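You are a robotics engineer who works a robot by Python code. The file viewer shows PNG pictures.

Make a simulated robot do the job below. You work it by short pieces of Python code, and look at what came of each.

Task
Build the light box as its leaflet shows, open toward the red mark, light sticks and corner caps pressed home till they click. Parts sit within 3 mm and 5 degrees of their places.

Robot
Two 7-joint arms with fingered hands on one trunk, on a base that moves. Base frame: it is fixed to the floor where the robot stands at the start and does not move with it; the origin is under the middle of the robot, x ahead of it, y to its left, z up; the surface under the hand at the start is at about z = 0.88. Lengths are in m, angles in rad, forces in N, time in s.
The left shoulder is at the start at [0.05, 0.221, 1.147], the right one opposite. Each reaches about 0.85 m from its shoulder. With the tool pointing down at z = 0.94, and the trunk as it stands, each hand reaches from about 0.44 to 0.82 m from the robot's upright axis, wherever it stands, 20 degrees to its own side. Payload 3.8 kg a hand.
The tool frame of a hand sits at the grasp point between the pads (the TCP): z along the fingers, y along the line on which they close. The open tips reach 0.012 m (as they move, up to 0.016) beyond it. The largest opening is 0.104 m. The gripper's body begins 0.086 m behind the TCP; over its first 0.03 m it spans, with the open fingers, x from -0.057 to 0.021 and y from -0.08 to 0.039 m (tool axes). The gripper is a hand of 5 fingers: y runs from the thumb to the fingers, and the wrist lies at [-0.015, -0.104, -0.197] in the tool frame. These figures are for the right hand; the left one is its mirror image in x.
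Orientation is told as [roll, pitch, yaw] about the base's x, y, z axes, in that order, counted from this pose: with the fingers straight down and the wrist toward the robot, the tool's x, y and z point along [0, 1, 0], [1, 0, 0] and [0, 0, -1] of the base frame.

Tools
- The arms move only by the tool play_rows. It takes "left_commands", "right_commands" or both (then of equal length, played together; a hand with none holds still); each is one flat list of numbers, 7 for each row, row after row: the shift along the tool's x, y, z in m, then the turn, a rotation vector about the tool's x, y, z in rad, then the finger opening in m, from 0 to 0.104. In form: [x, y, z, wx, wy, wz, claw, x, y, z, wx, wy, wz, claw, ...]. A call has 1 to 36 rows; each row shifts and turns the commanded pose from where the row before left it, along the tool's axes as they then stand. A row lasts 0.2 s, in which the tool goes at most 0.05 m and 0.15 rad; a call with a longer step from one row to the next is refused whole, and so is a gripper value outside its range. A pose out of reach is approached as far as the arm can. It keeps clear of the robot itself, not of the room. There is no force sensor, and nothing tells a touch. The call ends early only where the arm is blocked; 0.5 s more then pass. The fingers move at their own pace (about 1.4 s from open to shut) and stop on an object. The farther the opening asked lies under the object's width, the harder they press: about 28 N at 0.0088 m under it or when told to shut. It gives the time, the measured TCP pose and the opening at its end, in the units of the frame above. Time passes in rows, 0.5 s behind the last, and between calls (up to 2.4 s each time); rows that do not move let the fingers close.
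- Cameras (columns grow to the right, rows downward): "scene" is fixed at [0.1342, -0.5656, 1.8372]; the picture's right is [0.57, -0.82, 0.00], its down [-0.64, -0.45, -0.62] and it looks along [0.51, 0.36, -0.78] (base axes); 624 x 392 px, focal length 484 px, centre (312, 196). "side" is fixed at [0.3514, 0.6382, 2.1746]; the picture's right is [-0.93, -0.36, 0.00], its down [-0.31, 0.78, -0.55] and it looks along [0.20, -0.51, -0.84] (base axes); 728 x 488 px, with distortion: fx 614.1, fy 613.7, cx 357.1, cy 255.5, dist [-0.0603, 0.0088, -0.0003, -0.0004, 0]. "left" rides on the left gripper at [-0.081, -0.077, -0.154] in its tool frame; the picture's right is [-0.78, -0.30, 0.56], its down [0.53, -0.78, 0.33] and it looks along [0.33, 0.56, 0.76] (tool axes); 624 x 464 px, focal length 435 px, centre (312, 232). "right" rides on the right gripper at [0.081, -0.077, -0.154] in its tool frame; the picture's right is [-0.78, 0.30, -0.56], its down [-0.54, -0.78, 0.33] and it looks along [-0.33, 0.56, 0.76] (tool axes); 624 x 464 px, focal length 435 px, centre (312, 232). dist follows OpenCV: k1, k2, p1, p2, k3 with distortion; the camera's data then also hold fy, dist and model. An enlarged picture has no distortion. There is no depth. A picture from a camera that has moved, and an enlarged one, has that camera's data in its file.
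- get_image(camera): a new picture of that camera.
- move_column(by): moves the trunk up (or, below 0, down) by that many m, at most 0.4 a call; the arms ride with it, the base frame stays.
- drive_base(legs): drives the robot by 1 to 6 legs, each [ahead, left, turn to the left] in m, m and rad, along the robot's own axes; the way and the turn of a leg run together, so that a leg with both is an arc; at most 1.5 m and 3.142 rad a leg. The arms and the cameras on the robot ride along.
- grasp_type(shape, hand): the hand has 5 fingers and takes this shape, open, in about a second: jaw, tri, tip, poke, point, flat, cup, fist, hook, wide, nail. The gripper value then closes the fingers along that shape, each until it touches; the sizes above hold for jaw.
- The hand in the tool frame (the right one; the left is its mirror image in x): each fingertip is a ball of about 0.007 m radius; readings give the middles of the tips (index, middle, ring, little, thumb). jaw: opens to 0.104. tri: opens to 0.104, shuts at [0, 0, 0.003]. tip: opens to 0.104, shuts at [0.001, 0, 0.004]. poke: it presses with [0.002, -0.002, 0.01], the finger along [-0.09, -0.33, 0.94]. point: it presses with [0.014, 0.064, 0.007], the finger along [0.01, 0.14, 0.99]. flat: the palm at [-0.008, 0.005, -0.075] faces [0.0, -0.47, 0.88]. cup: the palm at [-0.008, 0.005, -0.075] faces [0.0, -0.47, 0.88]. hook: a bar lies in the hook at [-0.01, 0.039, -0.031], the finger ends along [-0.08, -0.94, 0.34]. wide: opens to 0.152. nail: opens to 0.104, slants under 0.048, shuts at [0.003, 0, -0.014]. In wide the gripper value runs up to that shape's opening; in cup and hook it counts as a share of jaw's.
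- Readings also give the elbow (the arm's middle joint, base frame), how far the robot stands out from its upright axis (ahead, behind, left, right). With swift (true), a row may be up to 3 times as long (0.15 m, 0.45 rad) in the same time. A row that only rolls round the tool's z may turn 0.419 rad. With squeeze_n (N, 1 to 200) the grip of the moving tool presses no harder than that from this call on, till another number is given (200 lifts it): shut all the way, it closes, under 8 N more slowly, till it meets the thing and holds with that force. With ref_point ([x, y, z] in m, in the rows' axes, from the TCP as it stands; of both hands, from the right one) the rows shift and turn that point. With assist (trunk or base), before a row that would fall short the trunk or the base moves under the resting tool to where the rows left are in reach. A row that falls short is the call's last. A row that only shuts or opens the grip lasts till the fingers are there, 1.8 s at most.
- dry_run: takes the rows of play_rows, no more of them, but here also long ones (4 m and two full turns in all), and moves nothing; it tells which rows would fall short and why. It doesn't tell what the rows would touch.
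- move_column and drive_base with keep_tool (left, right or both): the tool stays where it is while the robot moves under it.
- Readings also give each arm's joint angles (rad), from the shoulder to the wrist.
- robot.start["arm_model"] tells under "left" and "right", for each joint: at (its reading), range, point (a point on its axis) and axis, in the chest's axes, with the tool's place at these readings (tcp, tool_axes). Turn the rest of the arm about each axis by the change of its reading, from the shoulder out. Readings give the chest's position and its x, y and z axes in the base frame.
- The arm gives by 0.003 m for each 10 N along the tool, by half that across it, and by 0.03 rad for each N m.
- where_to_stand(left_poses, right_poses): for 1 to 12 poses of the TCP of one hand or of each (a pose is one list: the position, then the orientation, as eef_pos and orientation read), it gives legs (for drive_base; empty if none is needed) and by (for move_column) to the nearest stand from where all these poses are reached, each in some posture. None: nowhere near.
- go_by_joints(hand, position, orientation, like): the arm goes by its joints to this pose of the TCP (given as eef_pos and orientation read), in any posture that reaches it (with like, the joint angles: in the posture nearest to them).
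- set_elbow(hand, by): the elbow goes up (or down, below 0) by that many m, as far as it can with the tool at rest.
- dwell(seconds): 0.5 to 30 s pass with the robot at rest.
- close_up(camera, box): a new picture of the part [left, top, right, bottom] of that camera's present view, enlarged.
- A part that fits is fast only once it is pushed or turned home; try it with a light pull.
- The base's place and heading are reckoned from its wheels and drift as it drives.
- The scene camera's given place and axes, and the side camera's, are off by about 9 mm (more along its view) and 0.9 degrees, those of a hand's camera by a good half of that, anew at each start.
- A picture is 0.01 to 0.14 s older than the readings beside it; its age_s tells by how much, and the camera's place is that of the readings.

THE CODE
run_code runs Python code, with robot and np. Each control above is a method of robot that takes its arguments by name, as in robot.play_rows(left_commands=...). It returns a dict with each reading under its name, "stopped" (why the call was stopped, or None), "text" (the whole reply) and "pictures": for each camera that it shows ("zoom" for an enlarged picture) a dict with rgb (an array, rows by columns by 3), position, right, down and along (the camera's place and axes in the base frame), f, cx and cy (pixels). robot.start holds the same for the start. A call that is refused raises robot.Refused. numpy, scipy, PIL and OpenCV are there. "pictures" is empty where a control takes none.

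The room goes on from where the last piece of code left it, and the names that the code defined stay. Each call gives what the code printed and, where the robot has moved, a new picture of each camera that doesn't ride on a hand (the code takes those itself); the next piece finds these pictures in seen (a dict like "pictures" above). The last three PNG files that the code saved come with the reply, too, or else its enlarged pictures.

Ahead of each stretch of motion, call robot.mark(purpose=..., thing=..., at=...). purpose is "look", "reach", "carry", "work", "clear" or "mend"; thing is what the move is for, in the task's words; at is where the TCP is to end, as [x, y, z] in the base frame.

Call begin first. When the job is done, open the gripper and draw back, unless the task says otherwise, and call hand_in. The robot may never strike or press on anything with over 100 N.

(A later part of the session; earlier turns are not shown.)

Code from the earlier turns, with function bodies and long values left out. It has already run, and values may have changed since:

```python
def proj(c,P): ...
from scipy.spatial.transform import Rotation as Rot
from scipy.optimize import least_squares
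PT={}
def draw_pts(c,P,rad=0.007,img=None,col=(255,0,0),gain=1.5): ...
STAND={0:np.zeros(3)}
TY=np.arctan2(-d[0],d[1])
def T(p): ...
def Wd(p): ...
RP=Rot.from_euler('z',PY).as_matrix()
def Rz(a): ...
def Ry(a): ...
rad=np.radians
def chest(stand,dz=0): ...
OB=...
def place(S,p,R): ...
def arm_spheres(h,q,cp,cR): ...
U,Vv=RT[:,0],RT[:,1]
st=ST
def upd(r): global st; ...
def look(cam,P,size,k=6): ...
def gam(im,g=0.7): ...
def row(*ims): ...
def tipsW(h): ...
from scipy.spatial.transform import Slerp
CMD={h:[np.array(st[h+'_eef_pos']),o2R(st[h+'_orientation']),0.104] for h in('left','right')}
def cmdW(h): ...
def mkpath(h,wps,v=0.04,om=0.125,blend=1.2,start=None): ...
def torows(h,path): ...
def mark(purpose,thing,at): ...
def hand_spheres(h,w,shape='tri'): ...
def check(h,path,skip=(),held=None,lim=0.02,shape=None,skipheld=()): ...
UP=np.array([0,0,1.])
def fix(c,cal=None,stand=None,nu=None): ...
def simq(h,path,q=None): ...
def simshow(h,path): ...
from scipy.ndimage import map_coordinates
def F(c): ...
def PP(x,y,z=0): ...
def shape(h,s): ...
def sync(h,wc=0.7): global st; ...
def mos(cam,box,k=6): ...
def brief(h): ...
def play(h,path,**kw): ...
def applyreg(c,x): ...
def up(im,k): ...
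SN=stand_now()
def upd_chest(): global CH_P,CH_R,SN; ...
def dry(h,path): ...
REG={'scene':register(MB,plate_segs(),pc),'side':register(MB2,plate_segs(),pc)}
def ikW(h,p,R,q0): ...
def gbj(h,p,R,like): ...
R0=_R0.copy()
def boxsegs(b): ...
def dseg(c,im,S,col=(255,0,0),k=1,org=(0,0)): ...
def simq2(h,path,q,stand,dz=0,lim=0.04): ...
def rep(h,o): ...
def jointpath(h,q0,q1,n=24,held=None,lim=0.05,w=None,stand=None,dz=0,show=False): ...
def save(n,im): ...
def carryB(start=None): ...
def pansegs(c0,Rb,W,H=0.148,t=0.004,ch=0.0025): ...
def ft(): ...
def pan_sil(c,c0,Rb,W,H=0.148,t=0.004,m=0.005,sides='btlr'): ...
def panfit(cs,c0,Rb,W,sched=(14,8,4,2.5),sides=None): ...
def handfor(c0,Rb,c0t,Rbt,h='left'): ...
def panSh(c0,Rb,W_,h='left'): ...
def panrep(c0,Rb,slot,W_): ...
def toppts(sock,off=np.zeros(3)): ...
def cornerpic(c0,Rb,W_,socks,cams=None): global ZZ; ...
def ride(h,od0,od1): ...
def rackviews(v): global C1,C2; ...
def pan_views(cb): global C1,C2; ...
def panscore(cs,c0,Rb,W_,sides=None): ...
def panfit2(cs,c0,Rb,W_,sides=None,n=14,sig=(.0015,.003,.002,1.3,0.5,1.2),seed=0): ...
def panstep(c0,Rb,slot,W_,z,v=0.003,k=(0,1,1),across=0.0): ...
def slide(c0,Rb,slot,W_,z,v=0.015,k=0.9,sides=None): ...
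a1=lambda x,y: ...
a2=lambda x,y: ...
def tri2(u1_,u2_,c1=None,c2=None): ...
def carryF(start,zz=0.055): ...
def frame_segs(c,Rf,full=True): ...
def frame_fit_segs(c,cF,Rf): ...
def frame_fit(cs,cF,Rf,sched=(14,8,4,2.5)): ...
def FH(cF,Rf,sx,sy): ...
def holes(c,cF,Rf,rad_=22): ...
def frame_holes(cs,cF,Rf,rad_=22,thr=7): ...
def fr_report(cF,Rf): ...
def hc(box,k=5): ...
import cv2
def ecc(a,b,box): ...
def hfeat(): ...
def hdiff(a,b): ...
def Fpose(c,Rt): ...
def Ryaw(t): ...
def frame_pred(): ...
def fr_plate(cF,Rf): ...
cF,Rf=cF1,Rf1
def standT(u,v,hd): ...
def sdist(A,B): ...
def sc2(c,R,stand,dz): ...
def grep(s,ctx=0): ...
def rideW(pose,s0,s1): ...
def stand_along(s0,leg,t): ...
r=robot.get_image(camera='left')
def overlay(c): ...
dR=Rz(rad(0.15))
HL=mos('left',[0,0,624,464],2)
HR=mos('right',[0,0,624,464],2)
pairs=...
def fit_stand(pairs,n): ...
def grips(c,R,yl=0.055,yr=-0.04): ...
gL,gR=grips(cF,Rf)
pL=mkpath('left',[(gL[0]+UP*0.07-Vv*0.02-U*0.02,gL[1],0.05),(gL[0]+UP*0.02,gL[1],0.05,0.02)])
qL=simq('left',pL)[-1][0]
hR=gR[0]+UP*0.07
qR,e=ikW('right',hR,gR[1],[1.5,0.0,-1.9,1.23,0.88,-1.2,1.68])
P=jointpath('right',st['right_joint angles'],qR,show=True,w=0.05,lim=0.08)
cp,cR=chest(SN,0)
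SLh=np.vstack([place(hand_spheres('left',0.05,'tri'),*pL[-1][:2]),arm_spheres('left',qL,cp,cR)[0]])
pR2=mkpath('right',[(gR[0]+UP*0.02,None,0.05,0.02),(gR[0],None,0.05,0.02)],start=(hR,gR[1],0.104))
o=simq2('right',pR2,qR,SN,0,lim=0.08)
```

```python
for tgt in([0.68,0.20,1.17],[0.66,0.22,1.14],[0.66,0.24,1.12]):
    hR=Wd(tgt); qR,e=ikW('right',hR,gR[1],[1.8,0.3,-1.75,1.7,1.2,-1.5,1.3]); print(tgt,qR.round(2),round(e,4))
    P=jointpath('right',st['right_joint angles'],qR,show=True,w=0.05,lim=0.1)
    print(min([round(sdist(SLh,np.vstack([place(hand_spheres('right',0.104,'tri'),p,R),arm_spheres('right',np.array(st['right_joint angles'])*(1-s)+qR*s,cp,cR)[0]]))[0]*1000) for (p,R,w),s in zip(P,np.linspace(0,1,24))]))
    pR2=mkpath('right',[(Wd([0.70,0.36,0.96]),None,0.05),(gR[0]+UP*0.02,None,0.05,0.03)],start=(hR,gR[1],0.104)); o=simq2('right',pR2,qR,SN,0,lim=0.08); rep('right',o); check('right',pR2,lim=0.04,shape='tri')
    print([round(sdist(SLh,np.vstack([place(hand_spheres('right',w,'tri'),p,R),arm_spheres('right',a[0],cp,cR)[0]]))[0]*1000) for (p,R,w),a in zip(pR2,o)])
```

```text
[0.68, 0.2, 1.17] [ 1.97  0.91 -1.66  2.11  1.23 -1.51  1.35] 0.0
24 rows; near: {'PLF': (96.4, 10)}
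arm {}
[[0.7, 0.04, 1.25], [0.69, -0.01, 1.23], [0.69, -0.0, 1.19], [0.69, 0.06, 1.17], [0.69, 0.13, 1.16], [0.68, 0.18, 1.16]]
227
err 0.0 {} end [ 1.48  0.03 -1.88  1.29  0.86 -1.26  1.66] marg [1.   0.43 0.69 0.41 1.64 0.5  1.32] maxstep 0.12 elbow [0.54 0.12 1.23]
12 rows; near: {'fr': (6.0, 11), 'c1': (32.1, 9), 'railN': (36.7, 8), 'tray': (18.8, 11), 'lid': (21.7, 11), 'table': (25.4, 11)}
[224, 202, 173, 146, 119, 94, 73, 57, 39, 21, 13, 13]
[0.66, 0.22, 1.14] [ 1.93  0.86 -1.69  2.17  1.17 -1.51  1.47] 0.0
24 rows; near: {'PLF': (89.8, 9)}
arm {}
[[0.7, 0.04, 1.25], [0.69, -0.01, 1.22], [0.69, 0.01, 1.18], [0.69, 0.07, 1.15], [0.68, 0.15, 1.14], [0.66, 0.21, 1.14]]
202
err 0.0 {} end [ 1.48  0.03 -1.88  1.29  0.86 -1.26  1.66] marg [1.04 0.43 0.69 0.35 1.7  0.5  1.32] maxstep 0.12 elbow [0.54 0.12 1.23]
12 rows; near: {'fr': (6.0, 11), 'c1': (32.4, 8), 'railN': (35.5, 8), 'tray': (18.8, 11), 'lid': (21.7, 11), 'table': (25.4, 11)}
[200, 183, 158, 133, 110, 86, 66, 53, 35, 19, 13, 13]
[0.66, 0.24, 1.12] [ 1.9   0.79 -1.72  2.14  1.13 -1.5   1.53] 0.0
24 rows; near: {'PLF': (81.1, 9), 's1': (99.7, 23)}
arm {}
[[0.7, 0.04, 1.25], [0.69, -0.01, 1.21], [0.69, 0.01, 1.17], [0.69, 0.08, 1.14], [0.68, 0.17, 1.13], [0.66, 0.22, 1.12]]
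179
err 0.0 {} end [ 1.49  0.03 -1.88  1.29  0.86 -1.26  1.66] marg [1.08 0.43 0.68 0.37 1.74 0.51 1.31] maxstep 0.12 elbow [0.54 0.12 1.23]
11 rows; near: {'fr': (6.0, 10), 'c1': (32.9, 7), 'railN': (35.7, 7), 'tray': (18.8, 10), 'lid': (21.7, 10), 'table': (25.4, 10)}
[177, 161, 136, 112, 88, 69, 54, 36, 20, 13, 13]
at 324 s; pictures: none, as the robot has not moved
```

```python
def body(h,q,p,R,w,stand,dz=0):
    cp,cR=chest(stand,dz); A=arm_spheres(h,q,cp,cR)[0]; H=place(hand_spheres(h,w,'tri'),p,R); return np.vstack([H,A]),len(H)
def gap(ql,Pl,qr,Pr,stand,v=False):
    A,na=body('left',ql,*Pl,stand); B,nb=body('right',qr,*Pr,stand); d,i,j=sdist(A,B)
    if v: print('  left', 'hand' if i<na else 'arm',T(A[i,:3]).round(3),A[i,3].round(3),'right','hand' if j<nb else 'arm',T(B[j,:3]).round(3),B[j,3].round(3))
    return round(d*1000)
qR1=o[-1][0]
print(gap(qL,pL[-1],qR1,pR2[-1],SN,True))
for yl in(0.055,0.065,0.075):
    a,b=grips(cF,Rf,yl)
    for q0 in([1.46,0.42,-1.84,0.93,1.32,-0.61,0.58],[1.65,0.3,-2.3,0.85,1.9,-0.5,0.5]):
        q,e=ikW('left',*a,q0); print(yl,q.round(2),gap(q,(*a,0.04),ikW('right',*b,qR1)[0],(*b,0.04),SN,True))
def carry2(c0,Rb,cT,RT_,n=20):
    return [(c0+(cT-c0)*t,Slerp([0,1],Rot.from_matrix([Rb,RT_]))(t).as_matrix()) for t in np.linspace(0,1,n)]
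for SB3 in(standT(0.175,-0.07,-20),standT(0.19,-0.1,-10),standT(0.2,-0.15,0)):
  for yl in(0.055,0.07):
    cT,RT_=rideW((PP(0,0,0.21),RP),SB3,SN)
    FP=carry2(cF,Rf,cT,RT_); PL_=[(*grips(c,R,yl)[0],0.035) for c,R in FP]; PR_=[(*grips(c,R,yl)[1],0.035) for c,R in FP]
    oL=simq2('left',PL_,qL,SN); oR=simq2('right',PR_,qR1,SN); rep('left',oL); rep('right',oR)
    print(T(cT),[gap(a[0],pl,b[0],pr,SN) for a,b,pl,pr in list(zip(oL,oR,PL_,PR_))[::2]]); gap(oL[-1][0],PL_[-1],oR[-1][0],PR_[-1],SN,True)
```

```text
left arm [0.654 0.57  1.142] 0.044 right hand [0.618 0.522 1.087] 0.025
13
  left arm [0.655 0.568 1.124] 0.044 right hand [0.618 0.522 1.067] 0.025
0.055 [ 1.42  0.4  -1.84  0.88  1.32 -0.57  0.56] 13
  left arm [0.659 0.563 1.135] 0.044 right hand [0.618 0.522 1.067] 0.025
0.055 [ 1.63  0.27 -2.38  0.88  1.8  -0.36  0.57] 21
  left arm [0.654 0.577 1.124] 0.044 right hand [0.618 0.522 1.067] 0.025
0.065 [ 1.41  0.41 -1.83  0.87  1.35 -0.57  0.52] 18
  left arm [0.658 0.571 1.134] 0.044 right hand [0.618 0.522 1.067] 0.025
0.065 [ 1.62  0.29 -2.36  0.87  1.82 -0.37  0.52] 24
  left arm [0.653 0.585 1.123] 0.044 right hand [0.618 0.522 1.067] 0.025
0.075 [ 1.41  0.42 -1.83  0.85  1.37 -0.56  0.48] 22
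  left arm [0.658 0.58  1.133] 0.044 right hand [0.618 0.522 1.067] 0.025
0.075 [ 1.61  0.31 -2.34  0.85  1.84 -0.37  0.47] 28
err 0.0 {} end [ 1.89  0.56 -1.82  1.63  1.14 -1.53  1.69] marg [1.08 0.8  0.66 0.84 1.54 0.48 1.31] maxstep 0.14 elbow [0.4  0.65 1.34]
err 0.0 {} end [ 1.83  0.65 -1.72  1.8   1.38 -0.97  0.63] marg [1.14 0.41 0.66 0.71 1.48 0.78 1.33] maxstep 0.08 elbow [ 0.53 -0.06  1.32]
[0.7207 0.4131 1.1181] [13, 22, 31, 37, 37, 37, 37, 37, 38, 38]
  left arm [0.63  0.423 1.299] 0.04 right hand [0.584 0.332 1.283] 0.025
err 0.0 {} end [ 1.9   0.61 -1.82  1.68  1.13 -1.53  1.7 ] marg [1.07 0.81 0.66 0.83 1.5  0.47 1.31] maxstep 0.15 elbow [0.39 0.66 1.34]
err 0.0 {} end [ 1.83  0.65 -1.72  1.8   1.38 -0.97  0.63] marg [1.14 0.41 0.66 0.71 1.48 0.78 1.33] maxstep 0.08 elbow [ 0.53 -0.06  1.32]
[0.7207 0.4131 1.1181] [20, 30, 39, 41, 41, 41, 42, 42, 43, 43]
  left arm [0.619 0.433 1.299] 0.04 right hand [0.584 0.332 1.283] 0.025
err 0.0 {} end [ 1.88  0.42 -1.8   1.59  1.15 -1.48  1.64] marg [1.09 0.8  0.66 0.84 1.54 0.53 1.36] maxstep 0.13 elbow [0.42 0.62 1.34]
err 0.0 {} end [ 1.89  0.87 -1.76  2.03  1.28 -1.04  0.84] marg [1.08 0.41 0.66 0.49 1.58 0.78 1.33] maxstep 0.08 elbow [ 0.5  -0.12  1.33]
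[0.7151 0.3422 1.1181] [13, 22, 30, 37, 37, 37, 37, 37, 37, 38]
  left arm [0.628 0.367 1.299] 0.04 right hand [0.566 0.286 1.283] 0.025
err 0.0 {} end [ 1.89  0.47 -1.8   1.64  1.14 -1.48  1.64] marg [1.08 0.81 0.66 0.83 1.5  0.53 1.36] maxstep 0.14 elbow [0.41 0.63 1.34]
err 0.0 {} end [ 1.89  0.87 -1.76  2.03  1.28 -1.04  0.84] marg [1.08 0.41 0.66 0.49 1.58 0.78 1.33] maxstep 0.08 elbow [ 0.5  -0.12  1.33]
[0.7151 0.3422 1.1181] [20, 30, 39, 41, 41, 41, 41, 42, 42, 43]
  left arm [0.619 0.379 1.299] 0.04 right hand [0.566 0.286 1.283] 0.025
err 0.0 {} end [ 1.87  0.35 -1.78  1.58  1.15 -1.41  1.55] marg [1.09 0.75 0.67 0.84 1.54 0.6  1.45] maxstep 0.13 elbow [0.43 0.6  1.34]
err 0.0 {} end [ 1.92  0.98 -1.78  2.2   1.2  -1.16  1.05] marg [1.04 0.41 0.66 0.32 1.67 0.76 1.33] maxstep 0.09 elbow [ 0.48 -0.15  1.32]
[0.7025 0.298  1.1181] [13, 21, 29, 35, 37, 37, 37, 37, 37, 37]
  left arm [0.622 0.336 1.299] 0.04 right hand [0.546 0.269 1.283] 0.025
err 0.0 {} end [ 1.88  0.4  -1.78  1.63  1.14 -1.41  1.55] marg [1.09 0.8  0.66 0.83 1.5  0.6  1.45] maxstep 0.13 elbow [0.43 0.61 1.34]
err 0.0 {} end [ 1.92  0.98 -1.78  2.2   1.2  -1.16  1.05] marg [1.04 0.41 0.66 0.32 1.67 0.76 1.33] maxstep 0.09 elbow [ 0.48 -0.15  1.32]
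[0.7025 0.298  1.1181] [20, 29, 37, 41, 41, 41, 41, 41, 42, 42]
  left arm [0.615 0.349 1.299] 0.04 right hand [0.546 0.269 1.283] 0.025
at 324 s; pictures: none, as the robot has not moved
```

```python
def grips(c,R,yl=0.06,yr=-0.04): return (c+R@[.0701,yl,-.001],R@Ry(rad(-1.5))@R0),(c+R@[-.0701,yr,-.003],R@R0)
gL,gR=grips(cF,Rf)
mark('reach','top frame',gL[0])
pL=mkpath('left',[(gL[0]+UP*0.07-Vv*0.02-U*0.02,gL[1],0.05),(gL[0]+UP*0.02,gL[1],0.05,0.02)]); play('left',pL)
mark('reach','top frame',gR[0])
shape('right','tri')
hR=Wd([0.66,0.22,1.14]); qR,e=ikW('right',hR,gR[1],[1.8,0.3,-1.75,1.7,1.2,-1.5,1.3])
try: gbj('right',hR,gR[1],qR)
except robot.Refused as ex: print('refused',ex)
pR2=mkpath('right',[(Wd([0.70,0.36,0.965]),gR[1],0.05),(gR[0]+UP*0.02,None,0.05,0.03)]); simshow('right',pR2); check('right',pR2,lim=0.03); dry('right',pR2)
```

```text
t 326.3 cmdT [0.8396 0.5417 0.9201] meas-cmd [-0.5  1.3  0.6] [-0.    0.09 -0.1 ] w 0.0499 q [ 1.44  0.44 -1.81  0.93  1.31 -0.62  0.56] elbowT [0.41 0.62 1.22]
0.1019 [[0.0086, 0.0583, 0.0025], [-0.0095, 0.0589, 0.0037], [-0.0249, -0.0071, -0.0536], [-0.0359, -0.0093, -0.0572], [-0.0002, -0.0585, 0.0014]]
[]
t 331.1 cmdT [0.66 0.22 1.14] meas-cmd [ 0.5 -0.7 -0.4] [ 0.11  0.17 -0.28] w 0.1019 q [ 1.83  0.87 -1.61  2.17  1.13 -1.55  1.45] elbowT [ 0.5  -0.12  1.32]
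sim: err 0.0 arm near {} end q [ 1.43  0.05 -1.82  1.29  0.79 -1.28  1.63] margins [1.14 0.45 0.75 0.34 1.74 0.46 1.35] elbow end [0.541 0.115 1.217]
12 rows; near: {'fr': (6.0, 11), 'tray': (18.8, 11), 'lid': (21.7, 11), 'table': (25.4, 11)}
12 rows: ['every row is in reach']
at 331 s; pictures: scene, side
```

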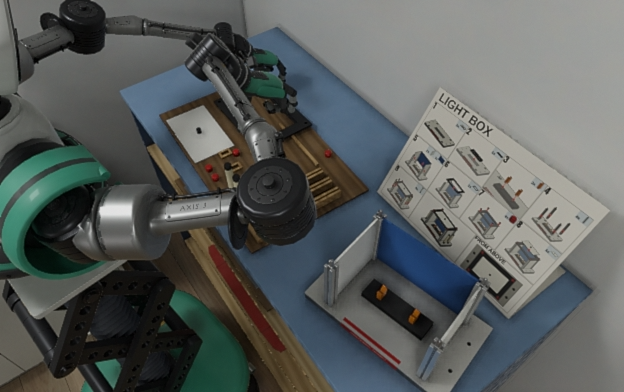

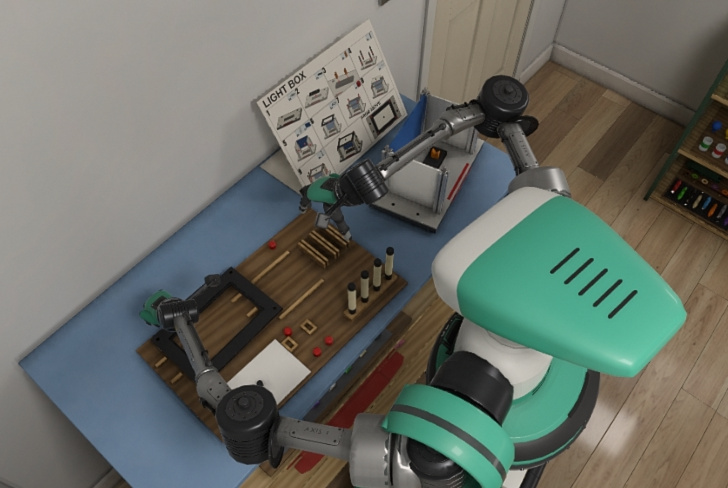

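```python
play('right',pR2)
def handview(h,P,sz=0.09,k=5):
    c=look(h,P,sz,k); im=gam(c['rgb'],0.5).copy(); dseg(c,im,frame_segs(cF,Rf)); draw_pts(c,tipsW(h)[[0,1,4]],rad=0.0062,img=im,col=(0,0,255)); return c,im
HL=mos('left',[0,0,624,464],2); HR=mos('right',[0,0,624,464],2)
L=[]
for c,h in((HL,'left'),(HR,'right')):
    im=overlay(c); draw_pts(c,tipsW(h)[[0,1,4]],rad=0.0062,img=im,col=(0,0,255)); L.append(im)
save('a.png',L[0]); save('b.png',L[1])
C1=look('scene',cF,0.34); C2=look('side',cF,0.34); applyreg(C1,REG['scene']); applyreg(C2,REG['side']); L=[]
for c in(C1,C2):
    im=gam(c['rgb'],0.6).copy(); dseg(c,im,frame_segs(cF,Rf,False))
    for h in('left','right'): draw_pts(c,tipsW(h)[[0,1,4]],rad=0.0062,img=im,col=(0,0,255))
    L.append(im)
save('c.png',row(*L))
```

```text
t 333.9 cmdT [0.7032 0.4366 0.9214] meas-cmd [-0.   0.8 -0. ] [ 0.13  0.19 -0.2 ] w 0.0503 q [ 1.45  0.04 -1.83  1.3   0.82 -1.28  1.64] elbowT [0.53 0.11 1.21]
at 334 s; pictures: scene, side, a.png, b.png, c.png
```

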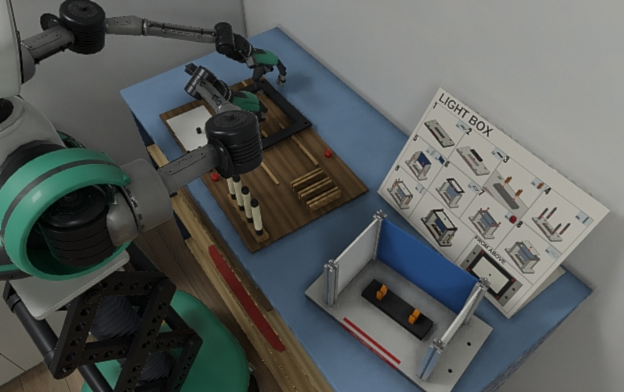

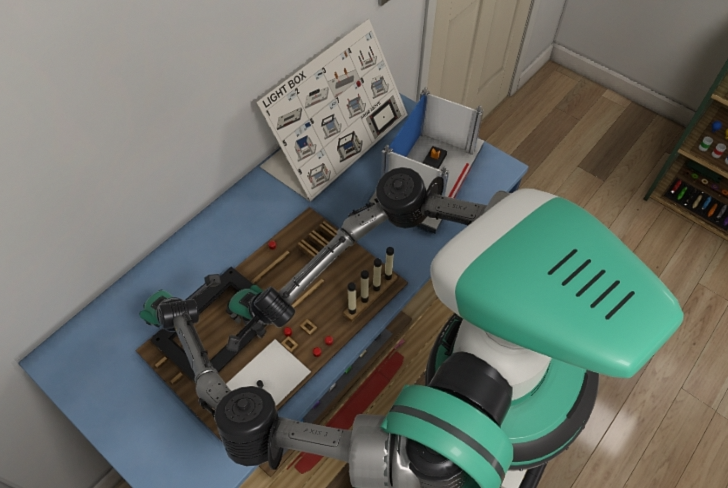

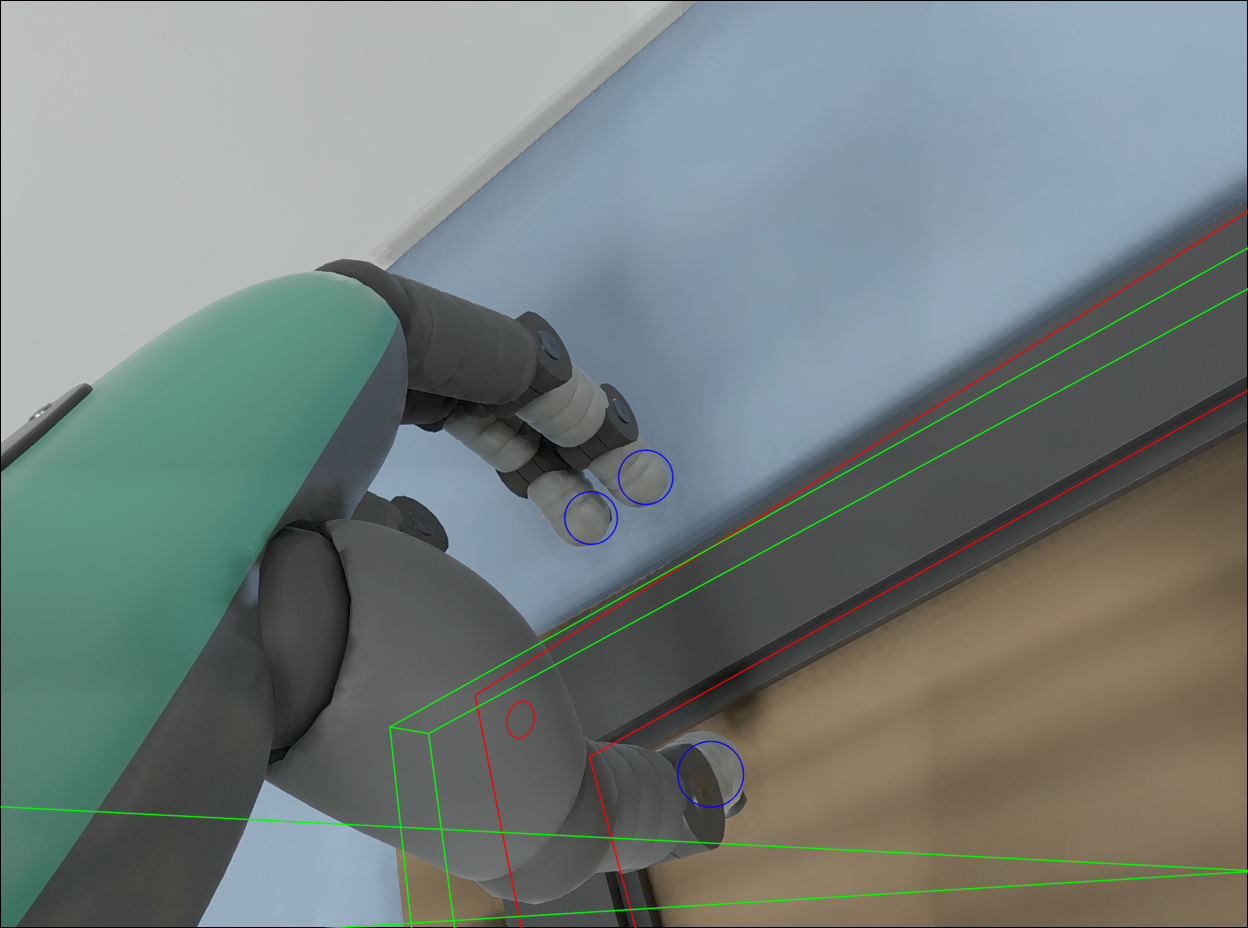

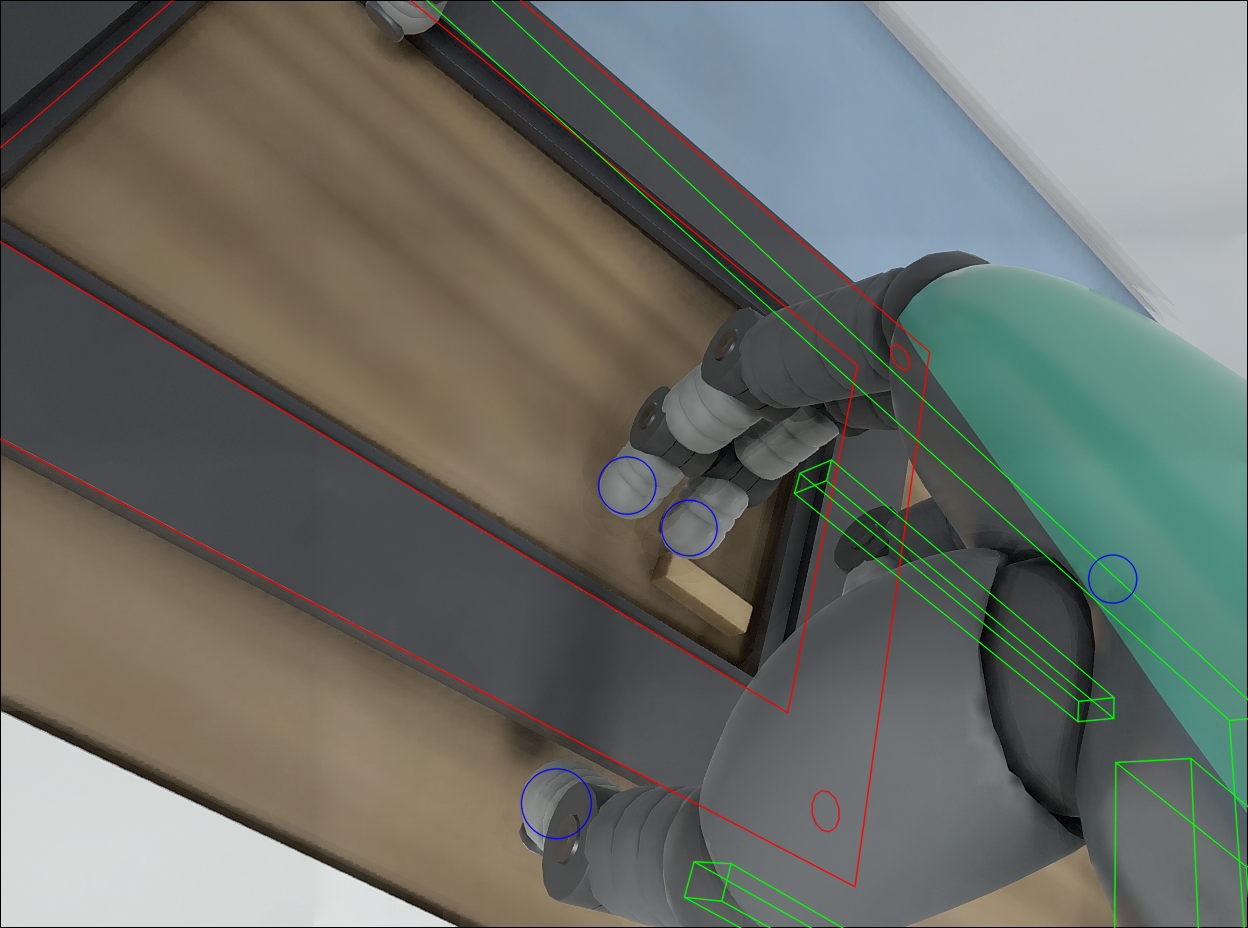

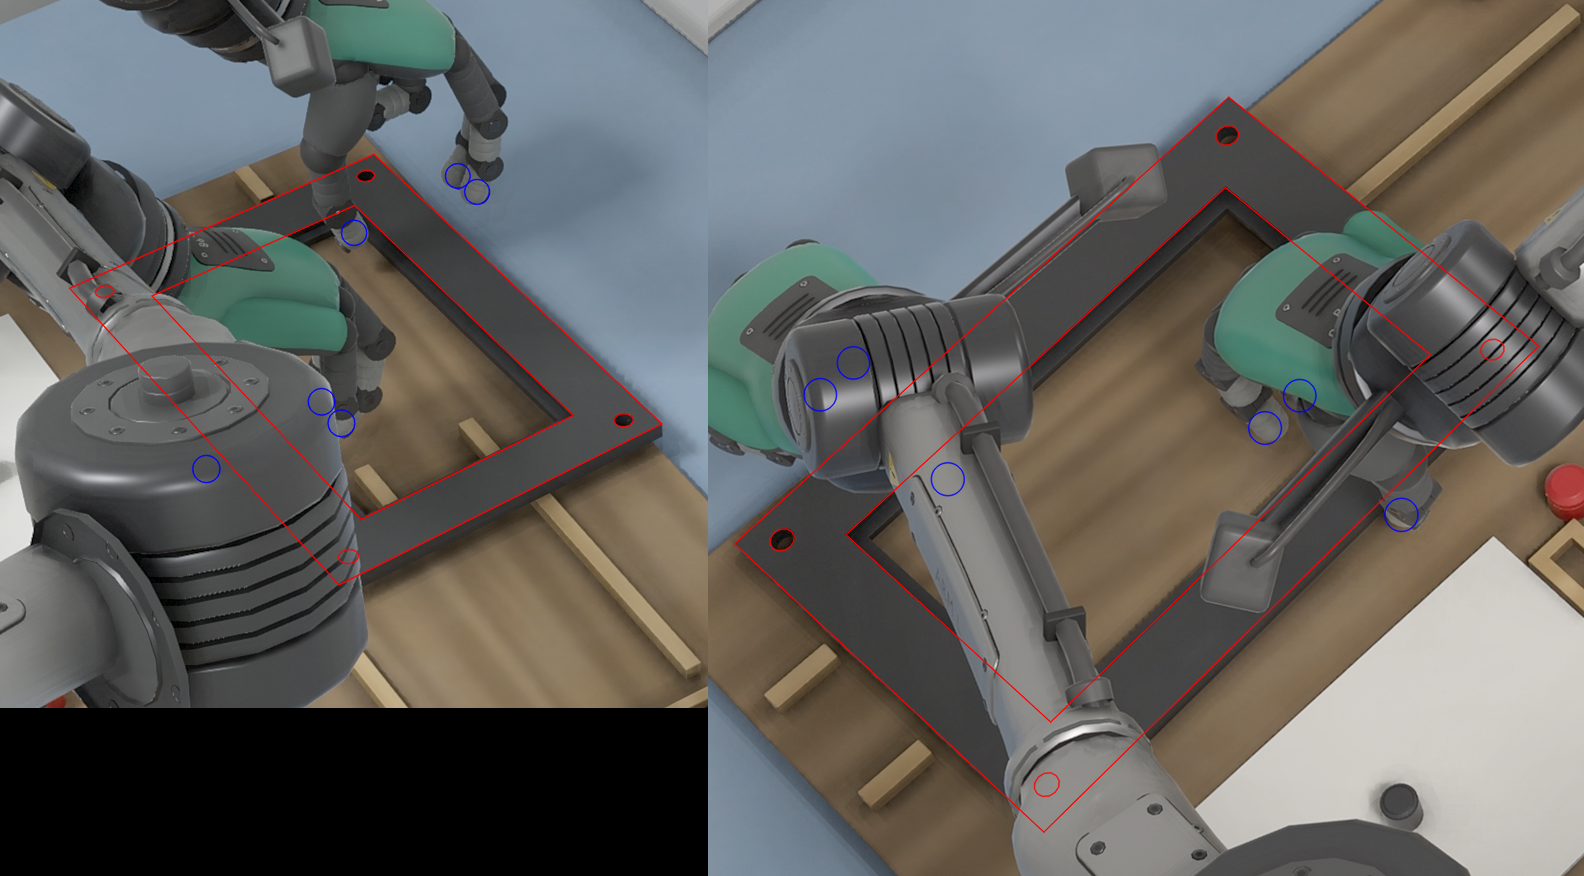

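```python
def tipview(cam,h,sz=0.10,k=3,idx=(0,1,4)):
    P=tipsW(h)[list(idx)]; c=look(cam,P.mean(0),sz); applyreg(c,REG[cam]); im=up(gam(c['rgb'],0.5),k).copy()
    f=F(c)
    for p in P:
        u=(proj(f,p)[0]+0.5)*k-0.5; z=(p-f['position'])@f['along']; cv2.circle(im,(int(u[0]*16),int(u[1]*16)),int(0.0062*f['f']/z*k*16),(0,0,255),1,cv2.LINE_AA,4)
    return c,im
t1,i1=tipview('scene','left'); t2,i2=tipview('side','right'); t3,i3=tipview('scene','right')
save('a.png',row(i1,i3)); save('b.png',i2)
def lineoff(c,A,B,t,rng=25):
    """signed pixel offset of the strongest edge across the model line A-B at share t"""
    f=F(c); a,b=proj(f,np.array([A,B])); d=(b-a)/np.linalg.norm(b-a); n=np.array([-d[1],d[0]]); m=proj(f,A+(B-A)*t)[0]
    g=cv2.GaussianBlur(gam(c['rgb'],0.5).mean(2).astype(np.float32),(0,0),1.0); s=np.arange(-rng,rng+.1,0.25)
    X=m+s[:,None,None]*n+np.arange(-8,9)[None,:,None]*d; v=map_coordinates(g,[X[...,1],X[...,0]],order=1).mean(1); gr=np.gradient(v)
    from scipy.signal import find_peaks
    pk,_=find_peaks(np.abs(gr),height=0.25); return m,n,[(s[i],round(gr[i],1)) for i in pk]
P_=lambda x,y,z:cF+Rf@np.array([x,y,z])
for x,z in((.0877,0),(.058,0),(.0525,-.004),(.0525,-.008)):
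    for y in(0.06,0.0):
        m,n,pk=lineoff(HL,P_(x,y-.01,z),P_(x,y+.01,z),0.5); print('L',x,z,y,m.round(),n.round(2),pk,'px/mm u,z',[round(float((proj(F(HL),P_(x,y,z)+d*0.001)[0]-m)@n),2) for d in(Rf[:,0],UP)])
for x,z in((-.0877,0),(-.0877,-.008),(-.058,0),(-.0525,-.004)):
    for y in(-0.02,0.02):
        m,n,pk=lineoff(HR,P_(x,y-.01,z),P_(x,y+.01,z),0.5); print('R',x,z,y,m.round(),n.round(2),pk,'px/mm u,z',[round(float((proj(F(HR),P_(x,y,z)+d*0.001)[0]-m)@n),2) for d in(Rf[:,0],UP)])
```

```text
L 0.0877 0 0.06 [678. 567.] [-0.53 -0.85] [(np.float64(9.0), np.float32(1.5)), (np.float64(15.75), np.float32(1.0)), (np.float64(22.25), np.float32(0.9))] px/mm u,z [3.72, 2.09]
L 0.0877 0 0.0 [902. 427.] [-0.53 -0.85] [(np.float64(15.0), np.float32(1.1)), (np.float64(22.5), np.float32(1.3))] px/mm u,z [4.13, 2.32]
L 0.058 0 0.06 [722. 682.] [-0.49 -0.87] [(np.float64(-23.25), np.float32(0.6)), (np.float64(-19.75), np.float32(0.6)), (np.float64(-14.0), np.float32(-0.5)), (np.float64(-4.25), np.float32(-0.5)), (np.float64(-0.25), np.float32(-0.6)), (np.float64(6.0), np.float32(0.7)), (np.float64(11.75), np.float32(3.1))] px/mm u,z [4.45, 1.71]
L 0.058 0 0.0 [973. 542.] [-0.49 -0.87] [(np.float64(-23.25), np.float32(1.6)), (np.float64(-21.0), np.float32(-0.9)), (np.float64(-13.75), np.float32(-0.3)), (np.float64(-0.75), np.float32(-0.3)), (np.float64(4.75), np.float32(-0.5)), (np.float64(8.25), np.float32(0.4)), (np.float64(12.0), np.float32(3.2)), (np.float64(14.5), np.float32(-0.5))] px/mm u,z [5.0, 1.92]
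L 0.0525 -0.004 0.06 [739. 708.] [-0.47 -0.88] [(np.float64(-21.25), np.float32(-0.4)), (np.float64(-20.75), np.float32(-0.4)), (np.float64(-15.5), np.float32(-1.0)), (np.float64(-4.75), np.float32(-0.6)), (np.float64(-0.75), np.float32(-0.9)), (np.float64(8.25), np.float32(0.6)), (np.float64(11.75), np.float32(0.7)), (np.float64(17.75), np.float32(-0.5))] px/mm u,z [4.56, 1.57]
L 0.0525 -0.004 0.0 [993. 572.] [-0.47 -0.88] [(np.float64(-16.25), np.float32(-0.4)), (np.float64(-5.5), np.float32(-0.4)), (np.float64(-0.25), np.float32(-0.4)), (np.float64(6.0), np.float32(-2.2)), (np.float64(12.0), np.float32(1.6)), (np.float64(14.5), np.float32(-1.0)), (np.float64(21.75), np.float32(-0.3))] px/mm u,z [5.12, 1.76]
L 0.0525 -0.008 0.06 [748. 711.] [-0.47 -0.88] [(np.float64(-18.0), np.float32(-0.4)), (np.float64(-14.25), np.float32(-0.4)), (np.float64(-9.5), np.float32(-0.9)), (np.float64(1.25), np.float32(-0.7)), (np.float64(5.75), np.float32(-1.0)), (np.float64(14.5), np.float32(0.5)), (np.float64(17.75), np.float32(0.8)), (np.float64(24.25), np.float32(-0.5))] px/mm u,z [4.51, 1.51]
L 0.0525 -0.008 0.0 [999. 577.] [-0.47 -0.88] [(np.float64(-9.0), np.float32(-0.4)), (np.float64(1.5), np.float32(-0.4)), (np.float64(6.75), np.float32(-0.4)), (np.float64(13.0), np.float32(-2.2)), (np.float64(19.0), np.float32(1.7)), (np.float64(21.5), np.float32(-1.0))] px/mm u,z [5.06, 1.7]
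R -0.0877 0 -0.02 [467. 683.] [ 0.46 -0.89] [(np.float64(-22.5), np.float32(-0.3)), (np.float64(-11.5), np.float32(-1.9)), (np.float64(-8.75), np.float32(0.3)), (np.float64(-5.0), np.float32(0.3)), (np.float64(-0.25), np.float32(0.6)), (np.float64(1.75), np.float32(-0.5))] px/mm u,z [5.18, 1.62]
R -0.0877 0 0.02 [276. 583.] [ 0.46 -0.89] [(np.float64(-23.25), np.float32(-0.3)), (np.float64(-19.0), np.float32(-0.4)), (np.float64(-12.5), np.float32(-1.8)), (np.float64(-9.5), np.float32(0.4)), (np.float64(0.0), np.float32(1.1)), (np.float64(2.25), np.float32(-0.8))] px/mm u,z [5.63, 1.76]
R -0.0877 -0.008 -0.02 [450. 689.] [ 0.46 -0.89] [(np.float64(-21.25), np.float32(-0.3)), (np.float64(-10.0), np.float32(-0.3)), (np.float64(1.0), np.float32(-1.8)), (np.float64(3.75), np.float32(0.3)), (np.float64(12.25), np.float32(0.7)), (np.float64(14.5), np.float32(-0.6))] px/mm u,z [5.04, 1.5]
R -0.0877 -0.008 0.02 [265. 593.] [ 0.46 -0.89] [(np.float64(-21.0), np.float32(-0.3)), (np.float64(-9.5), np.float32(-0.3)), (np.float64(-5.75), np.float32(-0.4)), (np.float64(1.25), np.float32(-1.8)), (np.float64(4.0), np.float32(0.4)), (np.float64(13.75), np.float32(1.1)), (np.float64(15.75), np.float32(-0.9))] px/mm u,z [5.46, 1.63]
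R -0.058 0 -0.02 [522. 553.] [ 0.51 -0.86] [(np.float64(-0.5), np.float32(-3.2)), (np.float64(2.75), np.float32(1.3)), (np.float64(14.5), np.float32(-1.0)), (np.float64(20.0), np.float32(2.0))] px/mm u,z [4.27, 2.14]
R -0.058 0 0.02 [354. 453.] [ 0.51 -0.86] [(np.float64(-0.5), np.float32(-3.2)), (np.float64(3.0), np.float32(1.3)), (np.float64(11.75), np.float32(0.3)), (np.float64(15.75), np.float32(-1.2)), (np.float64(20.75), np.float32(2.7))] px/mm u,z [4.61, 2.31]
R -0.0525 -0.004 -0.02 [522. 537.] [ 0.52 -0.86] [(np.float64(-15.0), np.float32(-3.3)), (np.float64(-11.75), np.float32(1.4)), (np.float64(0.0), np.float32(-1.1)), (np.float64(5.5), np.float32(2.2)), (np.float64(11.75), np.float32(0.5))] px/mm u,z [4.09, 2.14]
R -0.0525 -0.004 0.02 [360. 438.] [ 0.52 -0.86] [(np.float64(-16.0), np.float32(-3.1)), (np.float64(-12.75), np.float32(1.3)), (np.float64(-3.75), np.float32(0.3)), (np.float64(0.0), np.float32(-1.1)), (np.float64(5.0), np.float32(2.6)), (np.float64(12.0), np.float32(0.4)), (np.float64(20.5), np.float32(0.3))] px/mm u,z [4.4, 2.3]
at 334 s; pictures: a.png, b.png
```

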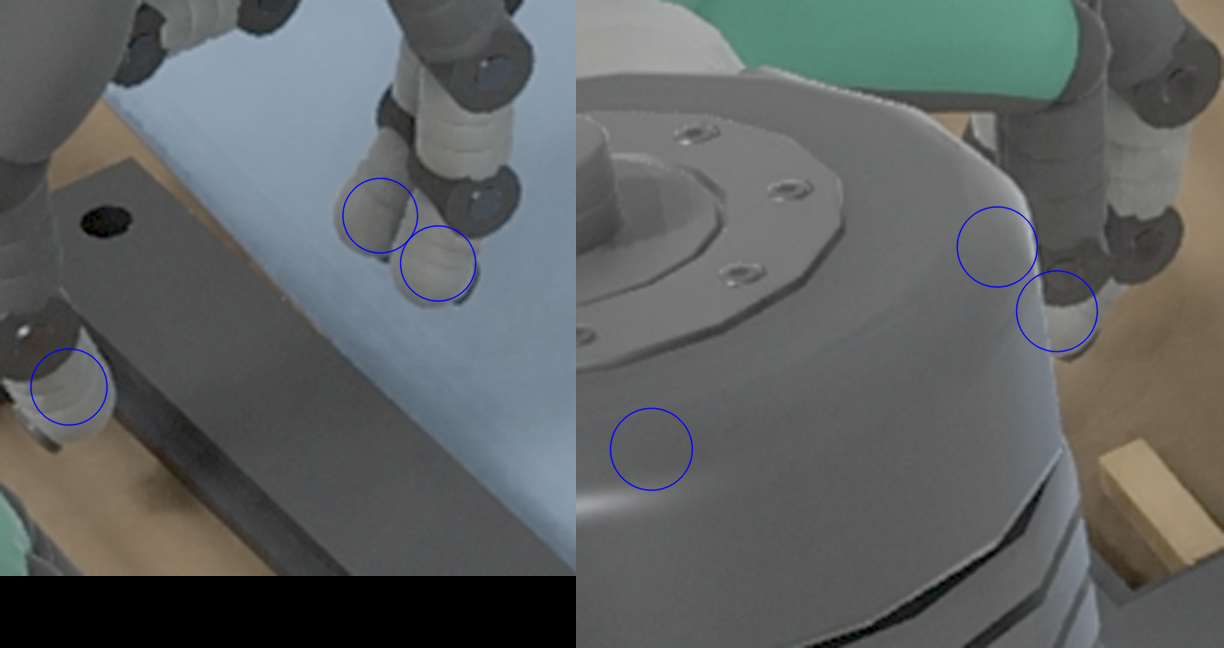

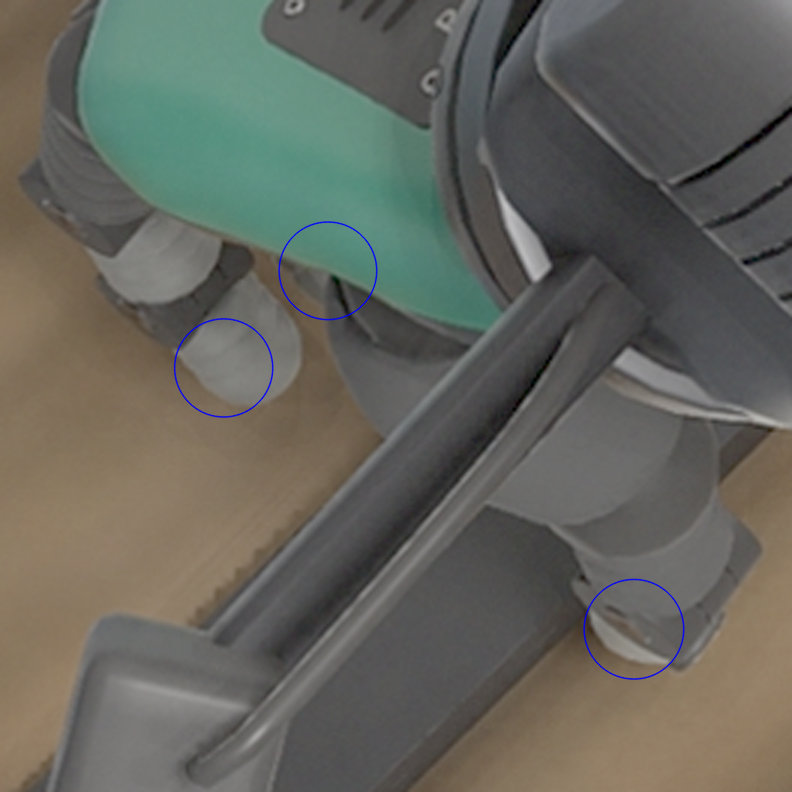

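```python
def play2(pl,pr,**kw):
    n=max(len(pl),len(pr)); assert n<=36,n
    pl=list(pl)+[pl[-1]]*(n-len(pl)); pr=list(pr)+[pr[-1]]*(n-len(pr))
    a,ea=torows('left',pl); b,eb=torows('right',pr)
    r=upd(robot.play_rows(left_commands=a,right_commands=b,**kw)); CMD['left']=ea; CMD['right']=eb
    extra=[l for l in r['text'].split('\n') if l.split(':')[0] not in st and not l.startswith('at ')]
    if extra: print(extra)
    for h in('left','right'): sync(h); brief(h)
    return r
def dry2(pl,pr):
    print([l for l in robot.dry_run(left_commands=torows('left',pl)[0],right_commands=torows('right',pr)[0])['text'].split('\n') if 'fingertips' not in l])
def setz(p,z): return np.r_[p[:2],z]
tL=setz(gL[0]+U*0.0022,0.9028); tR=setz(gR[0]+Vv*0.0045,0.9028)
mark('reach','top frame',tL)
pl=mkpath('left',[(tL+UP*0.010,None,0.046,0.006),(tL,None,0.046,0.005)],blend=0.7); pr=mkpath('right',[(tR+UP*0.010,None,0.046,0.006),(tR,None,0.046,0.005)],blend=0.7)
play2(pl,pr)
for h in('left','right'): print(h,np.round(np.array(st[h+'_fingertips'])[[0,1,4]]*1000,1).tolist())
t1,i1=tipview('scene','left',0.09,4); cl,il=handview('left',tL-UP*0.004,0.075,4); cr,ir=handview('right',tR-UP*0.004,0.075,4)
save('a.png',i1); save('b.png',row(il,ir))
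```

```text
t 335.3 cmdT [0.8418 0.5417 0.9028] meas-cmd [0.9 1.1 1.4] [-0.06  0.03 -0.12] w 0.0451 q [ 1.42  0.4  -1.84  0.87  1.34 -0.58  0.54] elbowT [0.41 0.61 1.21]
t 335.3 cmdT [0.7032 0.4411 0.9028] meas-cmd [-0.2  0.6 -0.4] [ 0.1   0.17 -0.2 ] w 0.047 q [ 1.41  0.02 -1.84  1.24  0.79 -1.26  1.64] elbowT [0.53 0.12 1.21]
left [[-8.6, 29.0, 4.2], [8.2, 29.7, 3.4], [0.6, -29.8, 3.3]]
right [[9.6, 29.9, 4.0], [-9.2, 30.2, 3.7], [-0.1, -30.9, 4.0]]
at 335 s; pictures: scene, side, a.png, b.png
```

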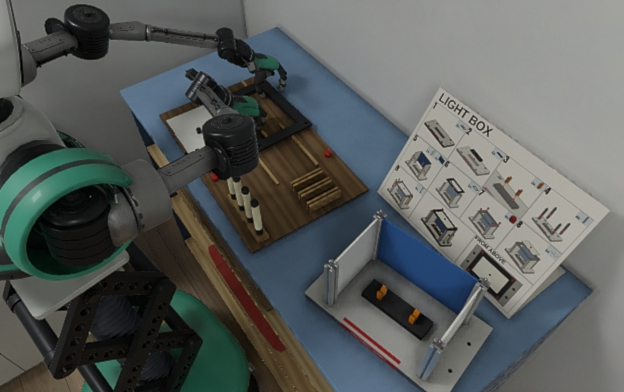

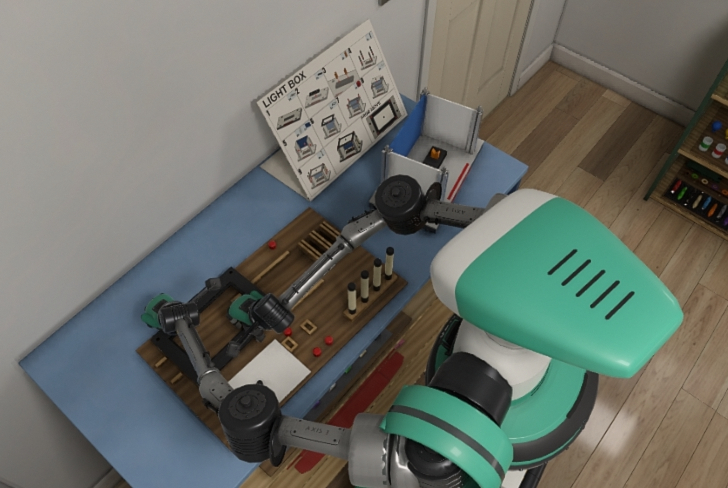

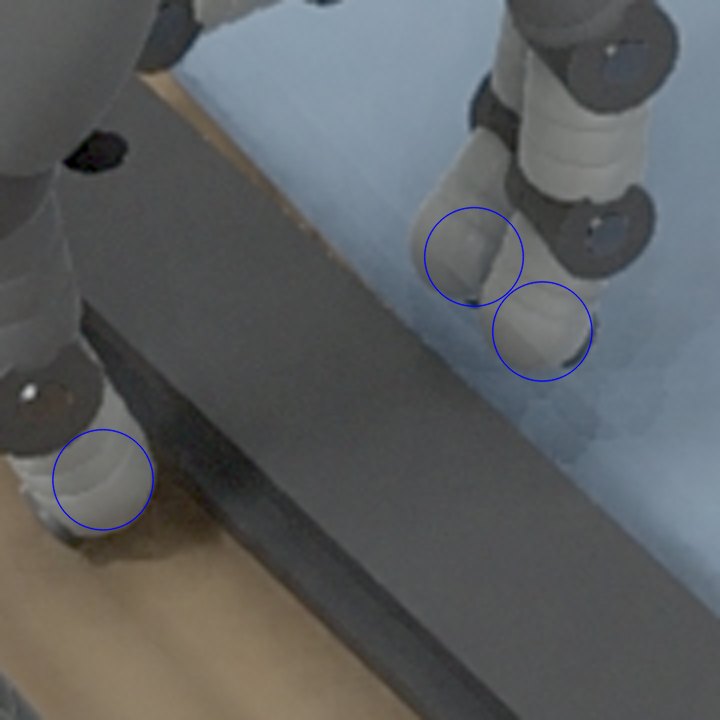

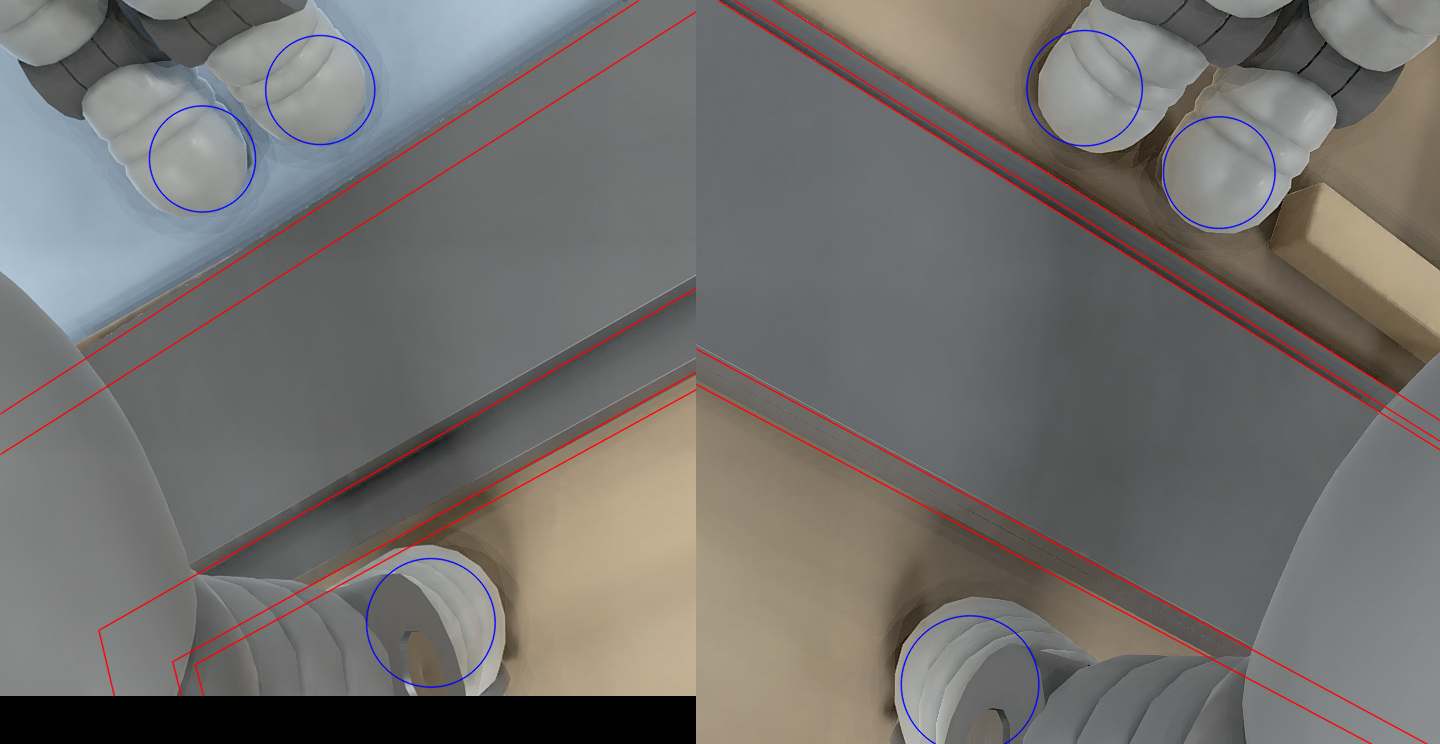

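```python
tL=tL-UP*0.0012-U*0.0003; tR=tR-UP*0.0018+Vv*0.0005
RL,RR=cmdW('left')[1],cmdW('right')[1]
play2([(tL,RL,0.042),(tL,RL,0.042)],[(tR,RR,0.042),(tR,RR,0.042)])
for h in('left','right'): print(h,np.round(np.array(st[h+'_fingertips'])[[0,1,4]]*1000,1).tolist())
play2([(tL,RL,0.0005)],[(tR,RR,0.0005)],squeeze_n=13)
for h in('left','right'): print(h,np.round(np.array(st[h+'_fingertips'])[[0,1,4]]*1000,1).tolist())
t1,i1=tipview('scene','left',0.09,4); cl,il=handview('left',tL-UP*0.004,0.075,4); cr,ir=handview('right',tR-UP*0.004,0.075,4)
save('a.png',i1); save('b.png',row(il,ir))
```

```text
t 336.2 cmdT [0.8415 0.5417 0.9016] meas-cmd [-0.2  1.4  1.7] [-0.   -0.03 -0.07] w 0.0417 q [ 1.42  0.4  -1.84  0.87  1.34 -0.58  0.54] elbowT [0.41 0.61 1.21]
t 336.2 cmdT [0.7032 0.4416 0.901 ] meas-cmd [-0.   0.6  0.5] [ 0.15  0.02 -0.23] w 0.0382 q [ 1.41  0.01 -1.84  1.24  0.79 -1.25  1.64] elbowT [0.53 0.12 1.21]
left [[-9.2, 27.3, 4.1], [9.0, 27.5, 4.1], [-0.6, -29.0, 2.6]]
right [[8.9, 27.4, 3.7], [-9.1, 27.6, 4.5], [-0.9, -28.6, 3.0]]
t 337.5 cmdT [0.8415 0.5417 0.9016] meas-cmd [-0.7  1.1  3.1] [-0.07  0.02 -0.09] w 0.0262 q [ 1.42  0.4  -1.84  0.87  1.34 -0.58  0.54] elbowT [0.41 0.61 1.21]
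t 337.5 cmdT [0.7032 0.4416 0.901 ] meas-cmd [-0.   0.4  0.3] [ 0.12 -0.06 -0.24] w 0.0291 q [ 1.41  0.01 -1.84  1.24  0.79 -1.25  1.64] elbowT [0.53 0.12 1.21]
left [[-7.7, 19.9, 4.0], [8.8, 20.3, 2.9], [0.5, -17.6, 1.9]]
right [[9.4, 22.0, 4.4], [-9.0, 21.7, 4.1], [-0.7, -23.1, 3.0]]
at 337 s; pictures: scene, side, a.png, b.png
```

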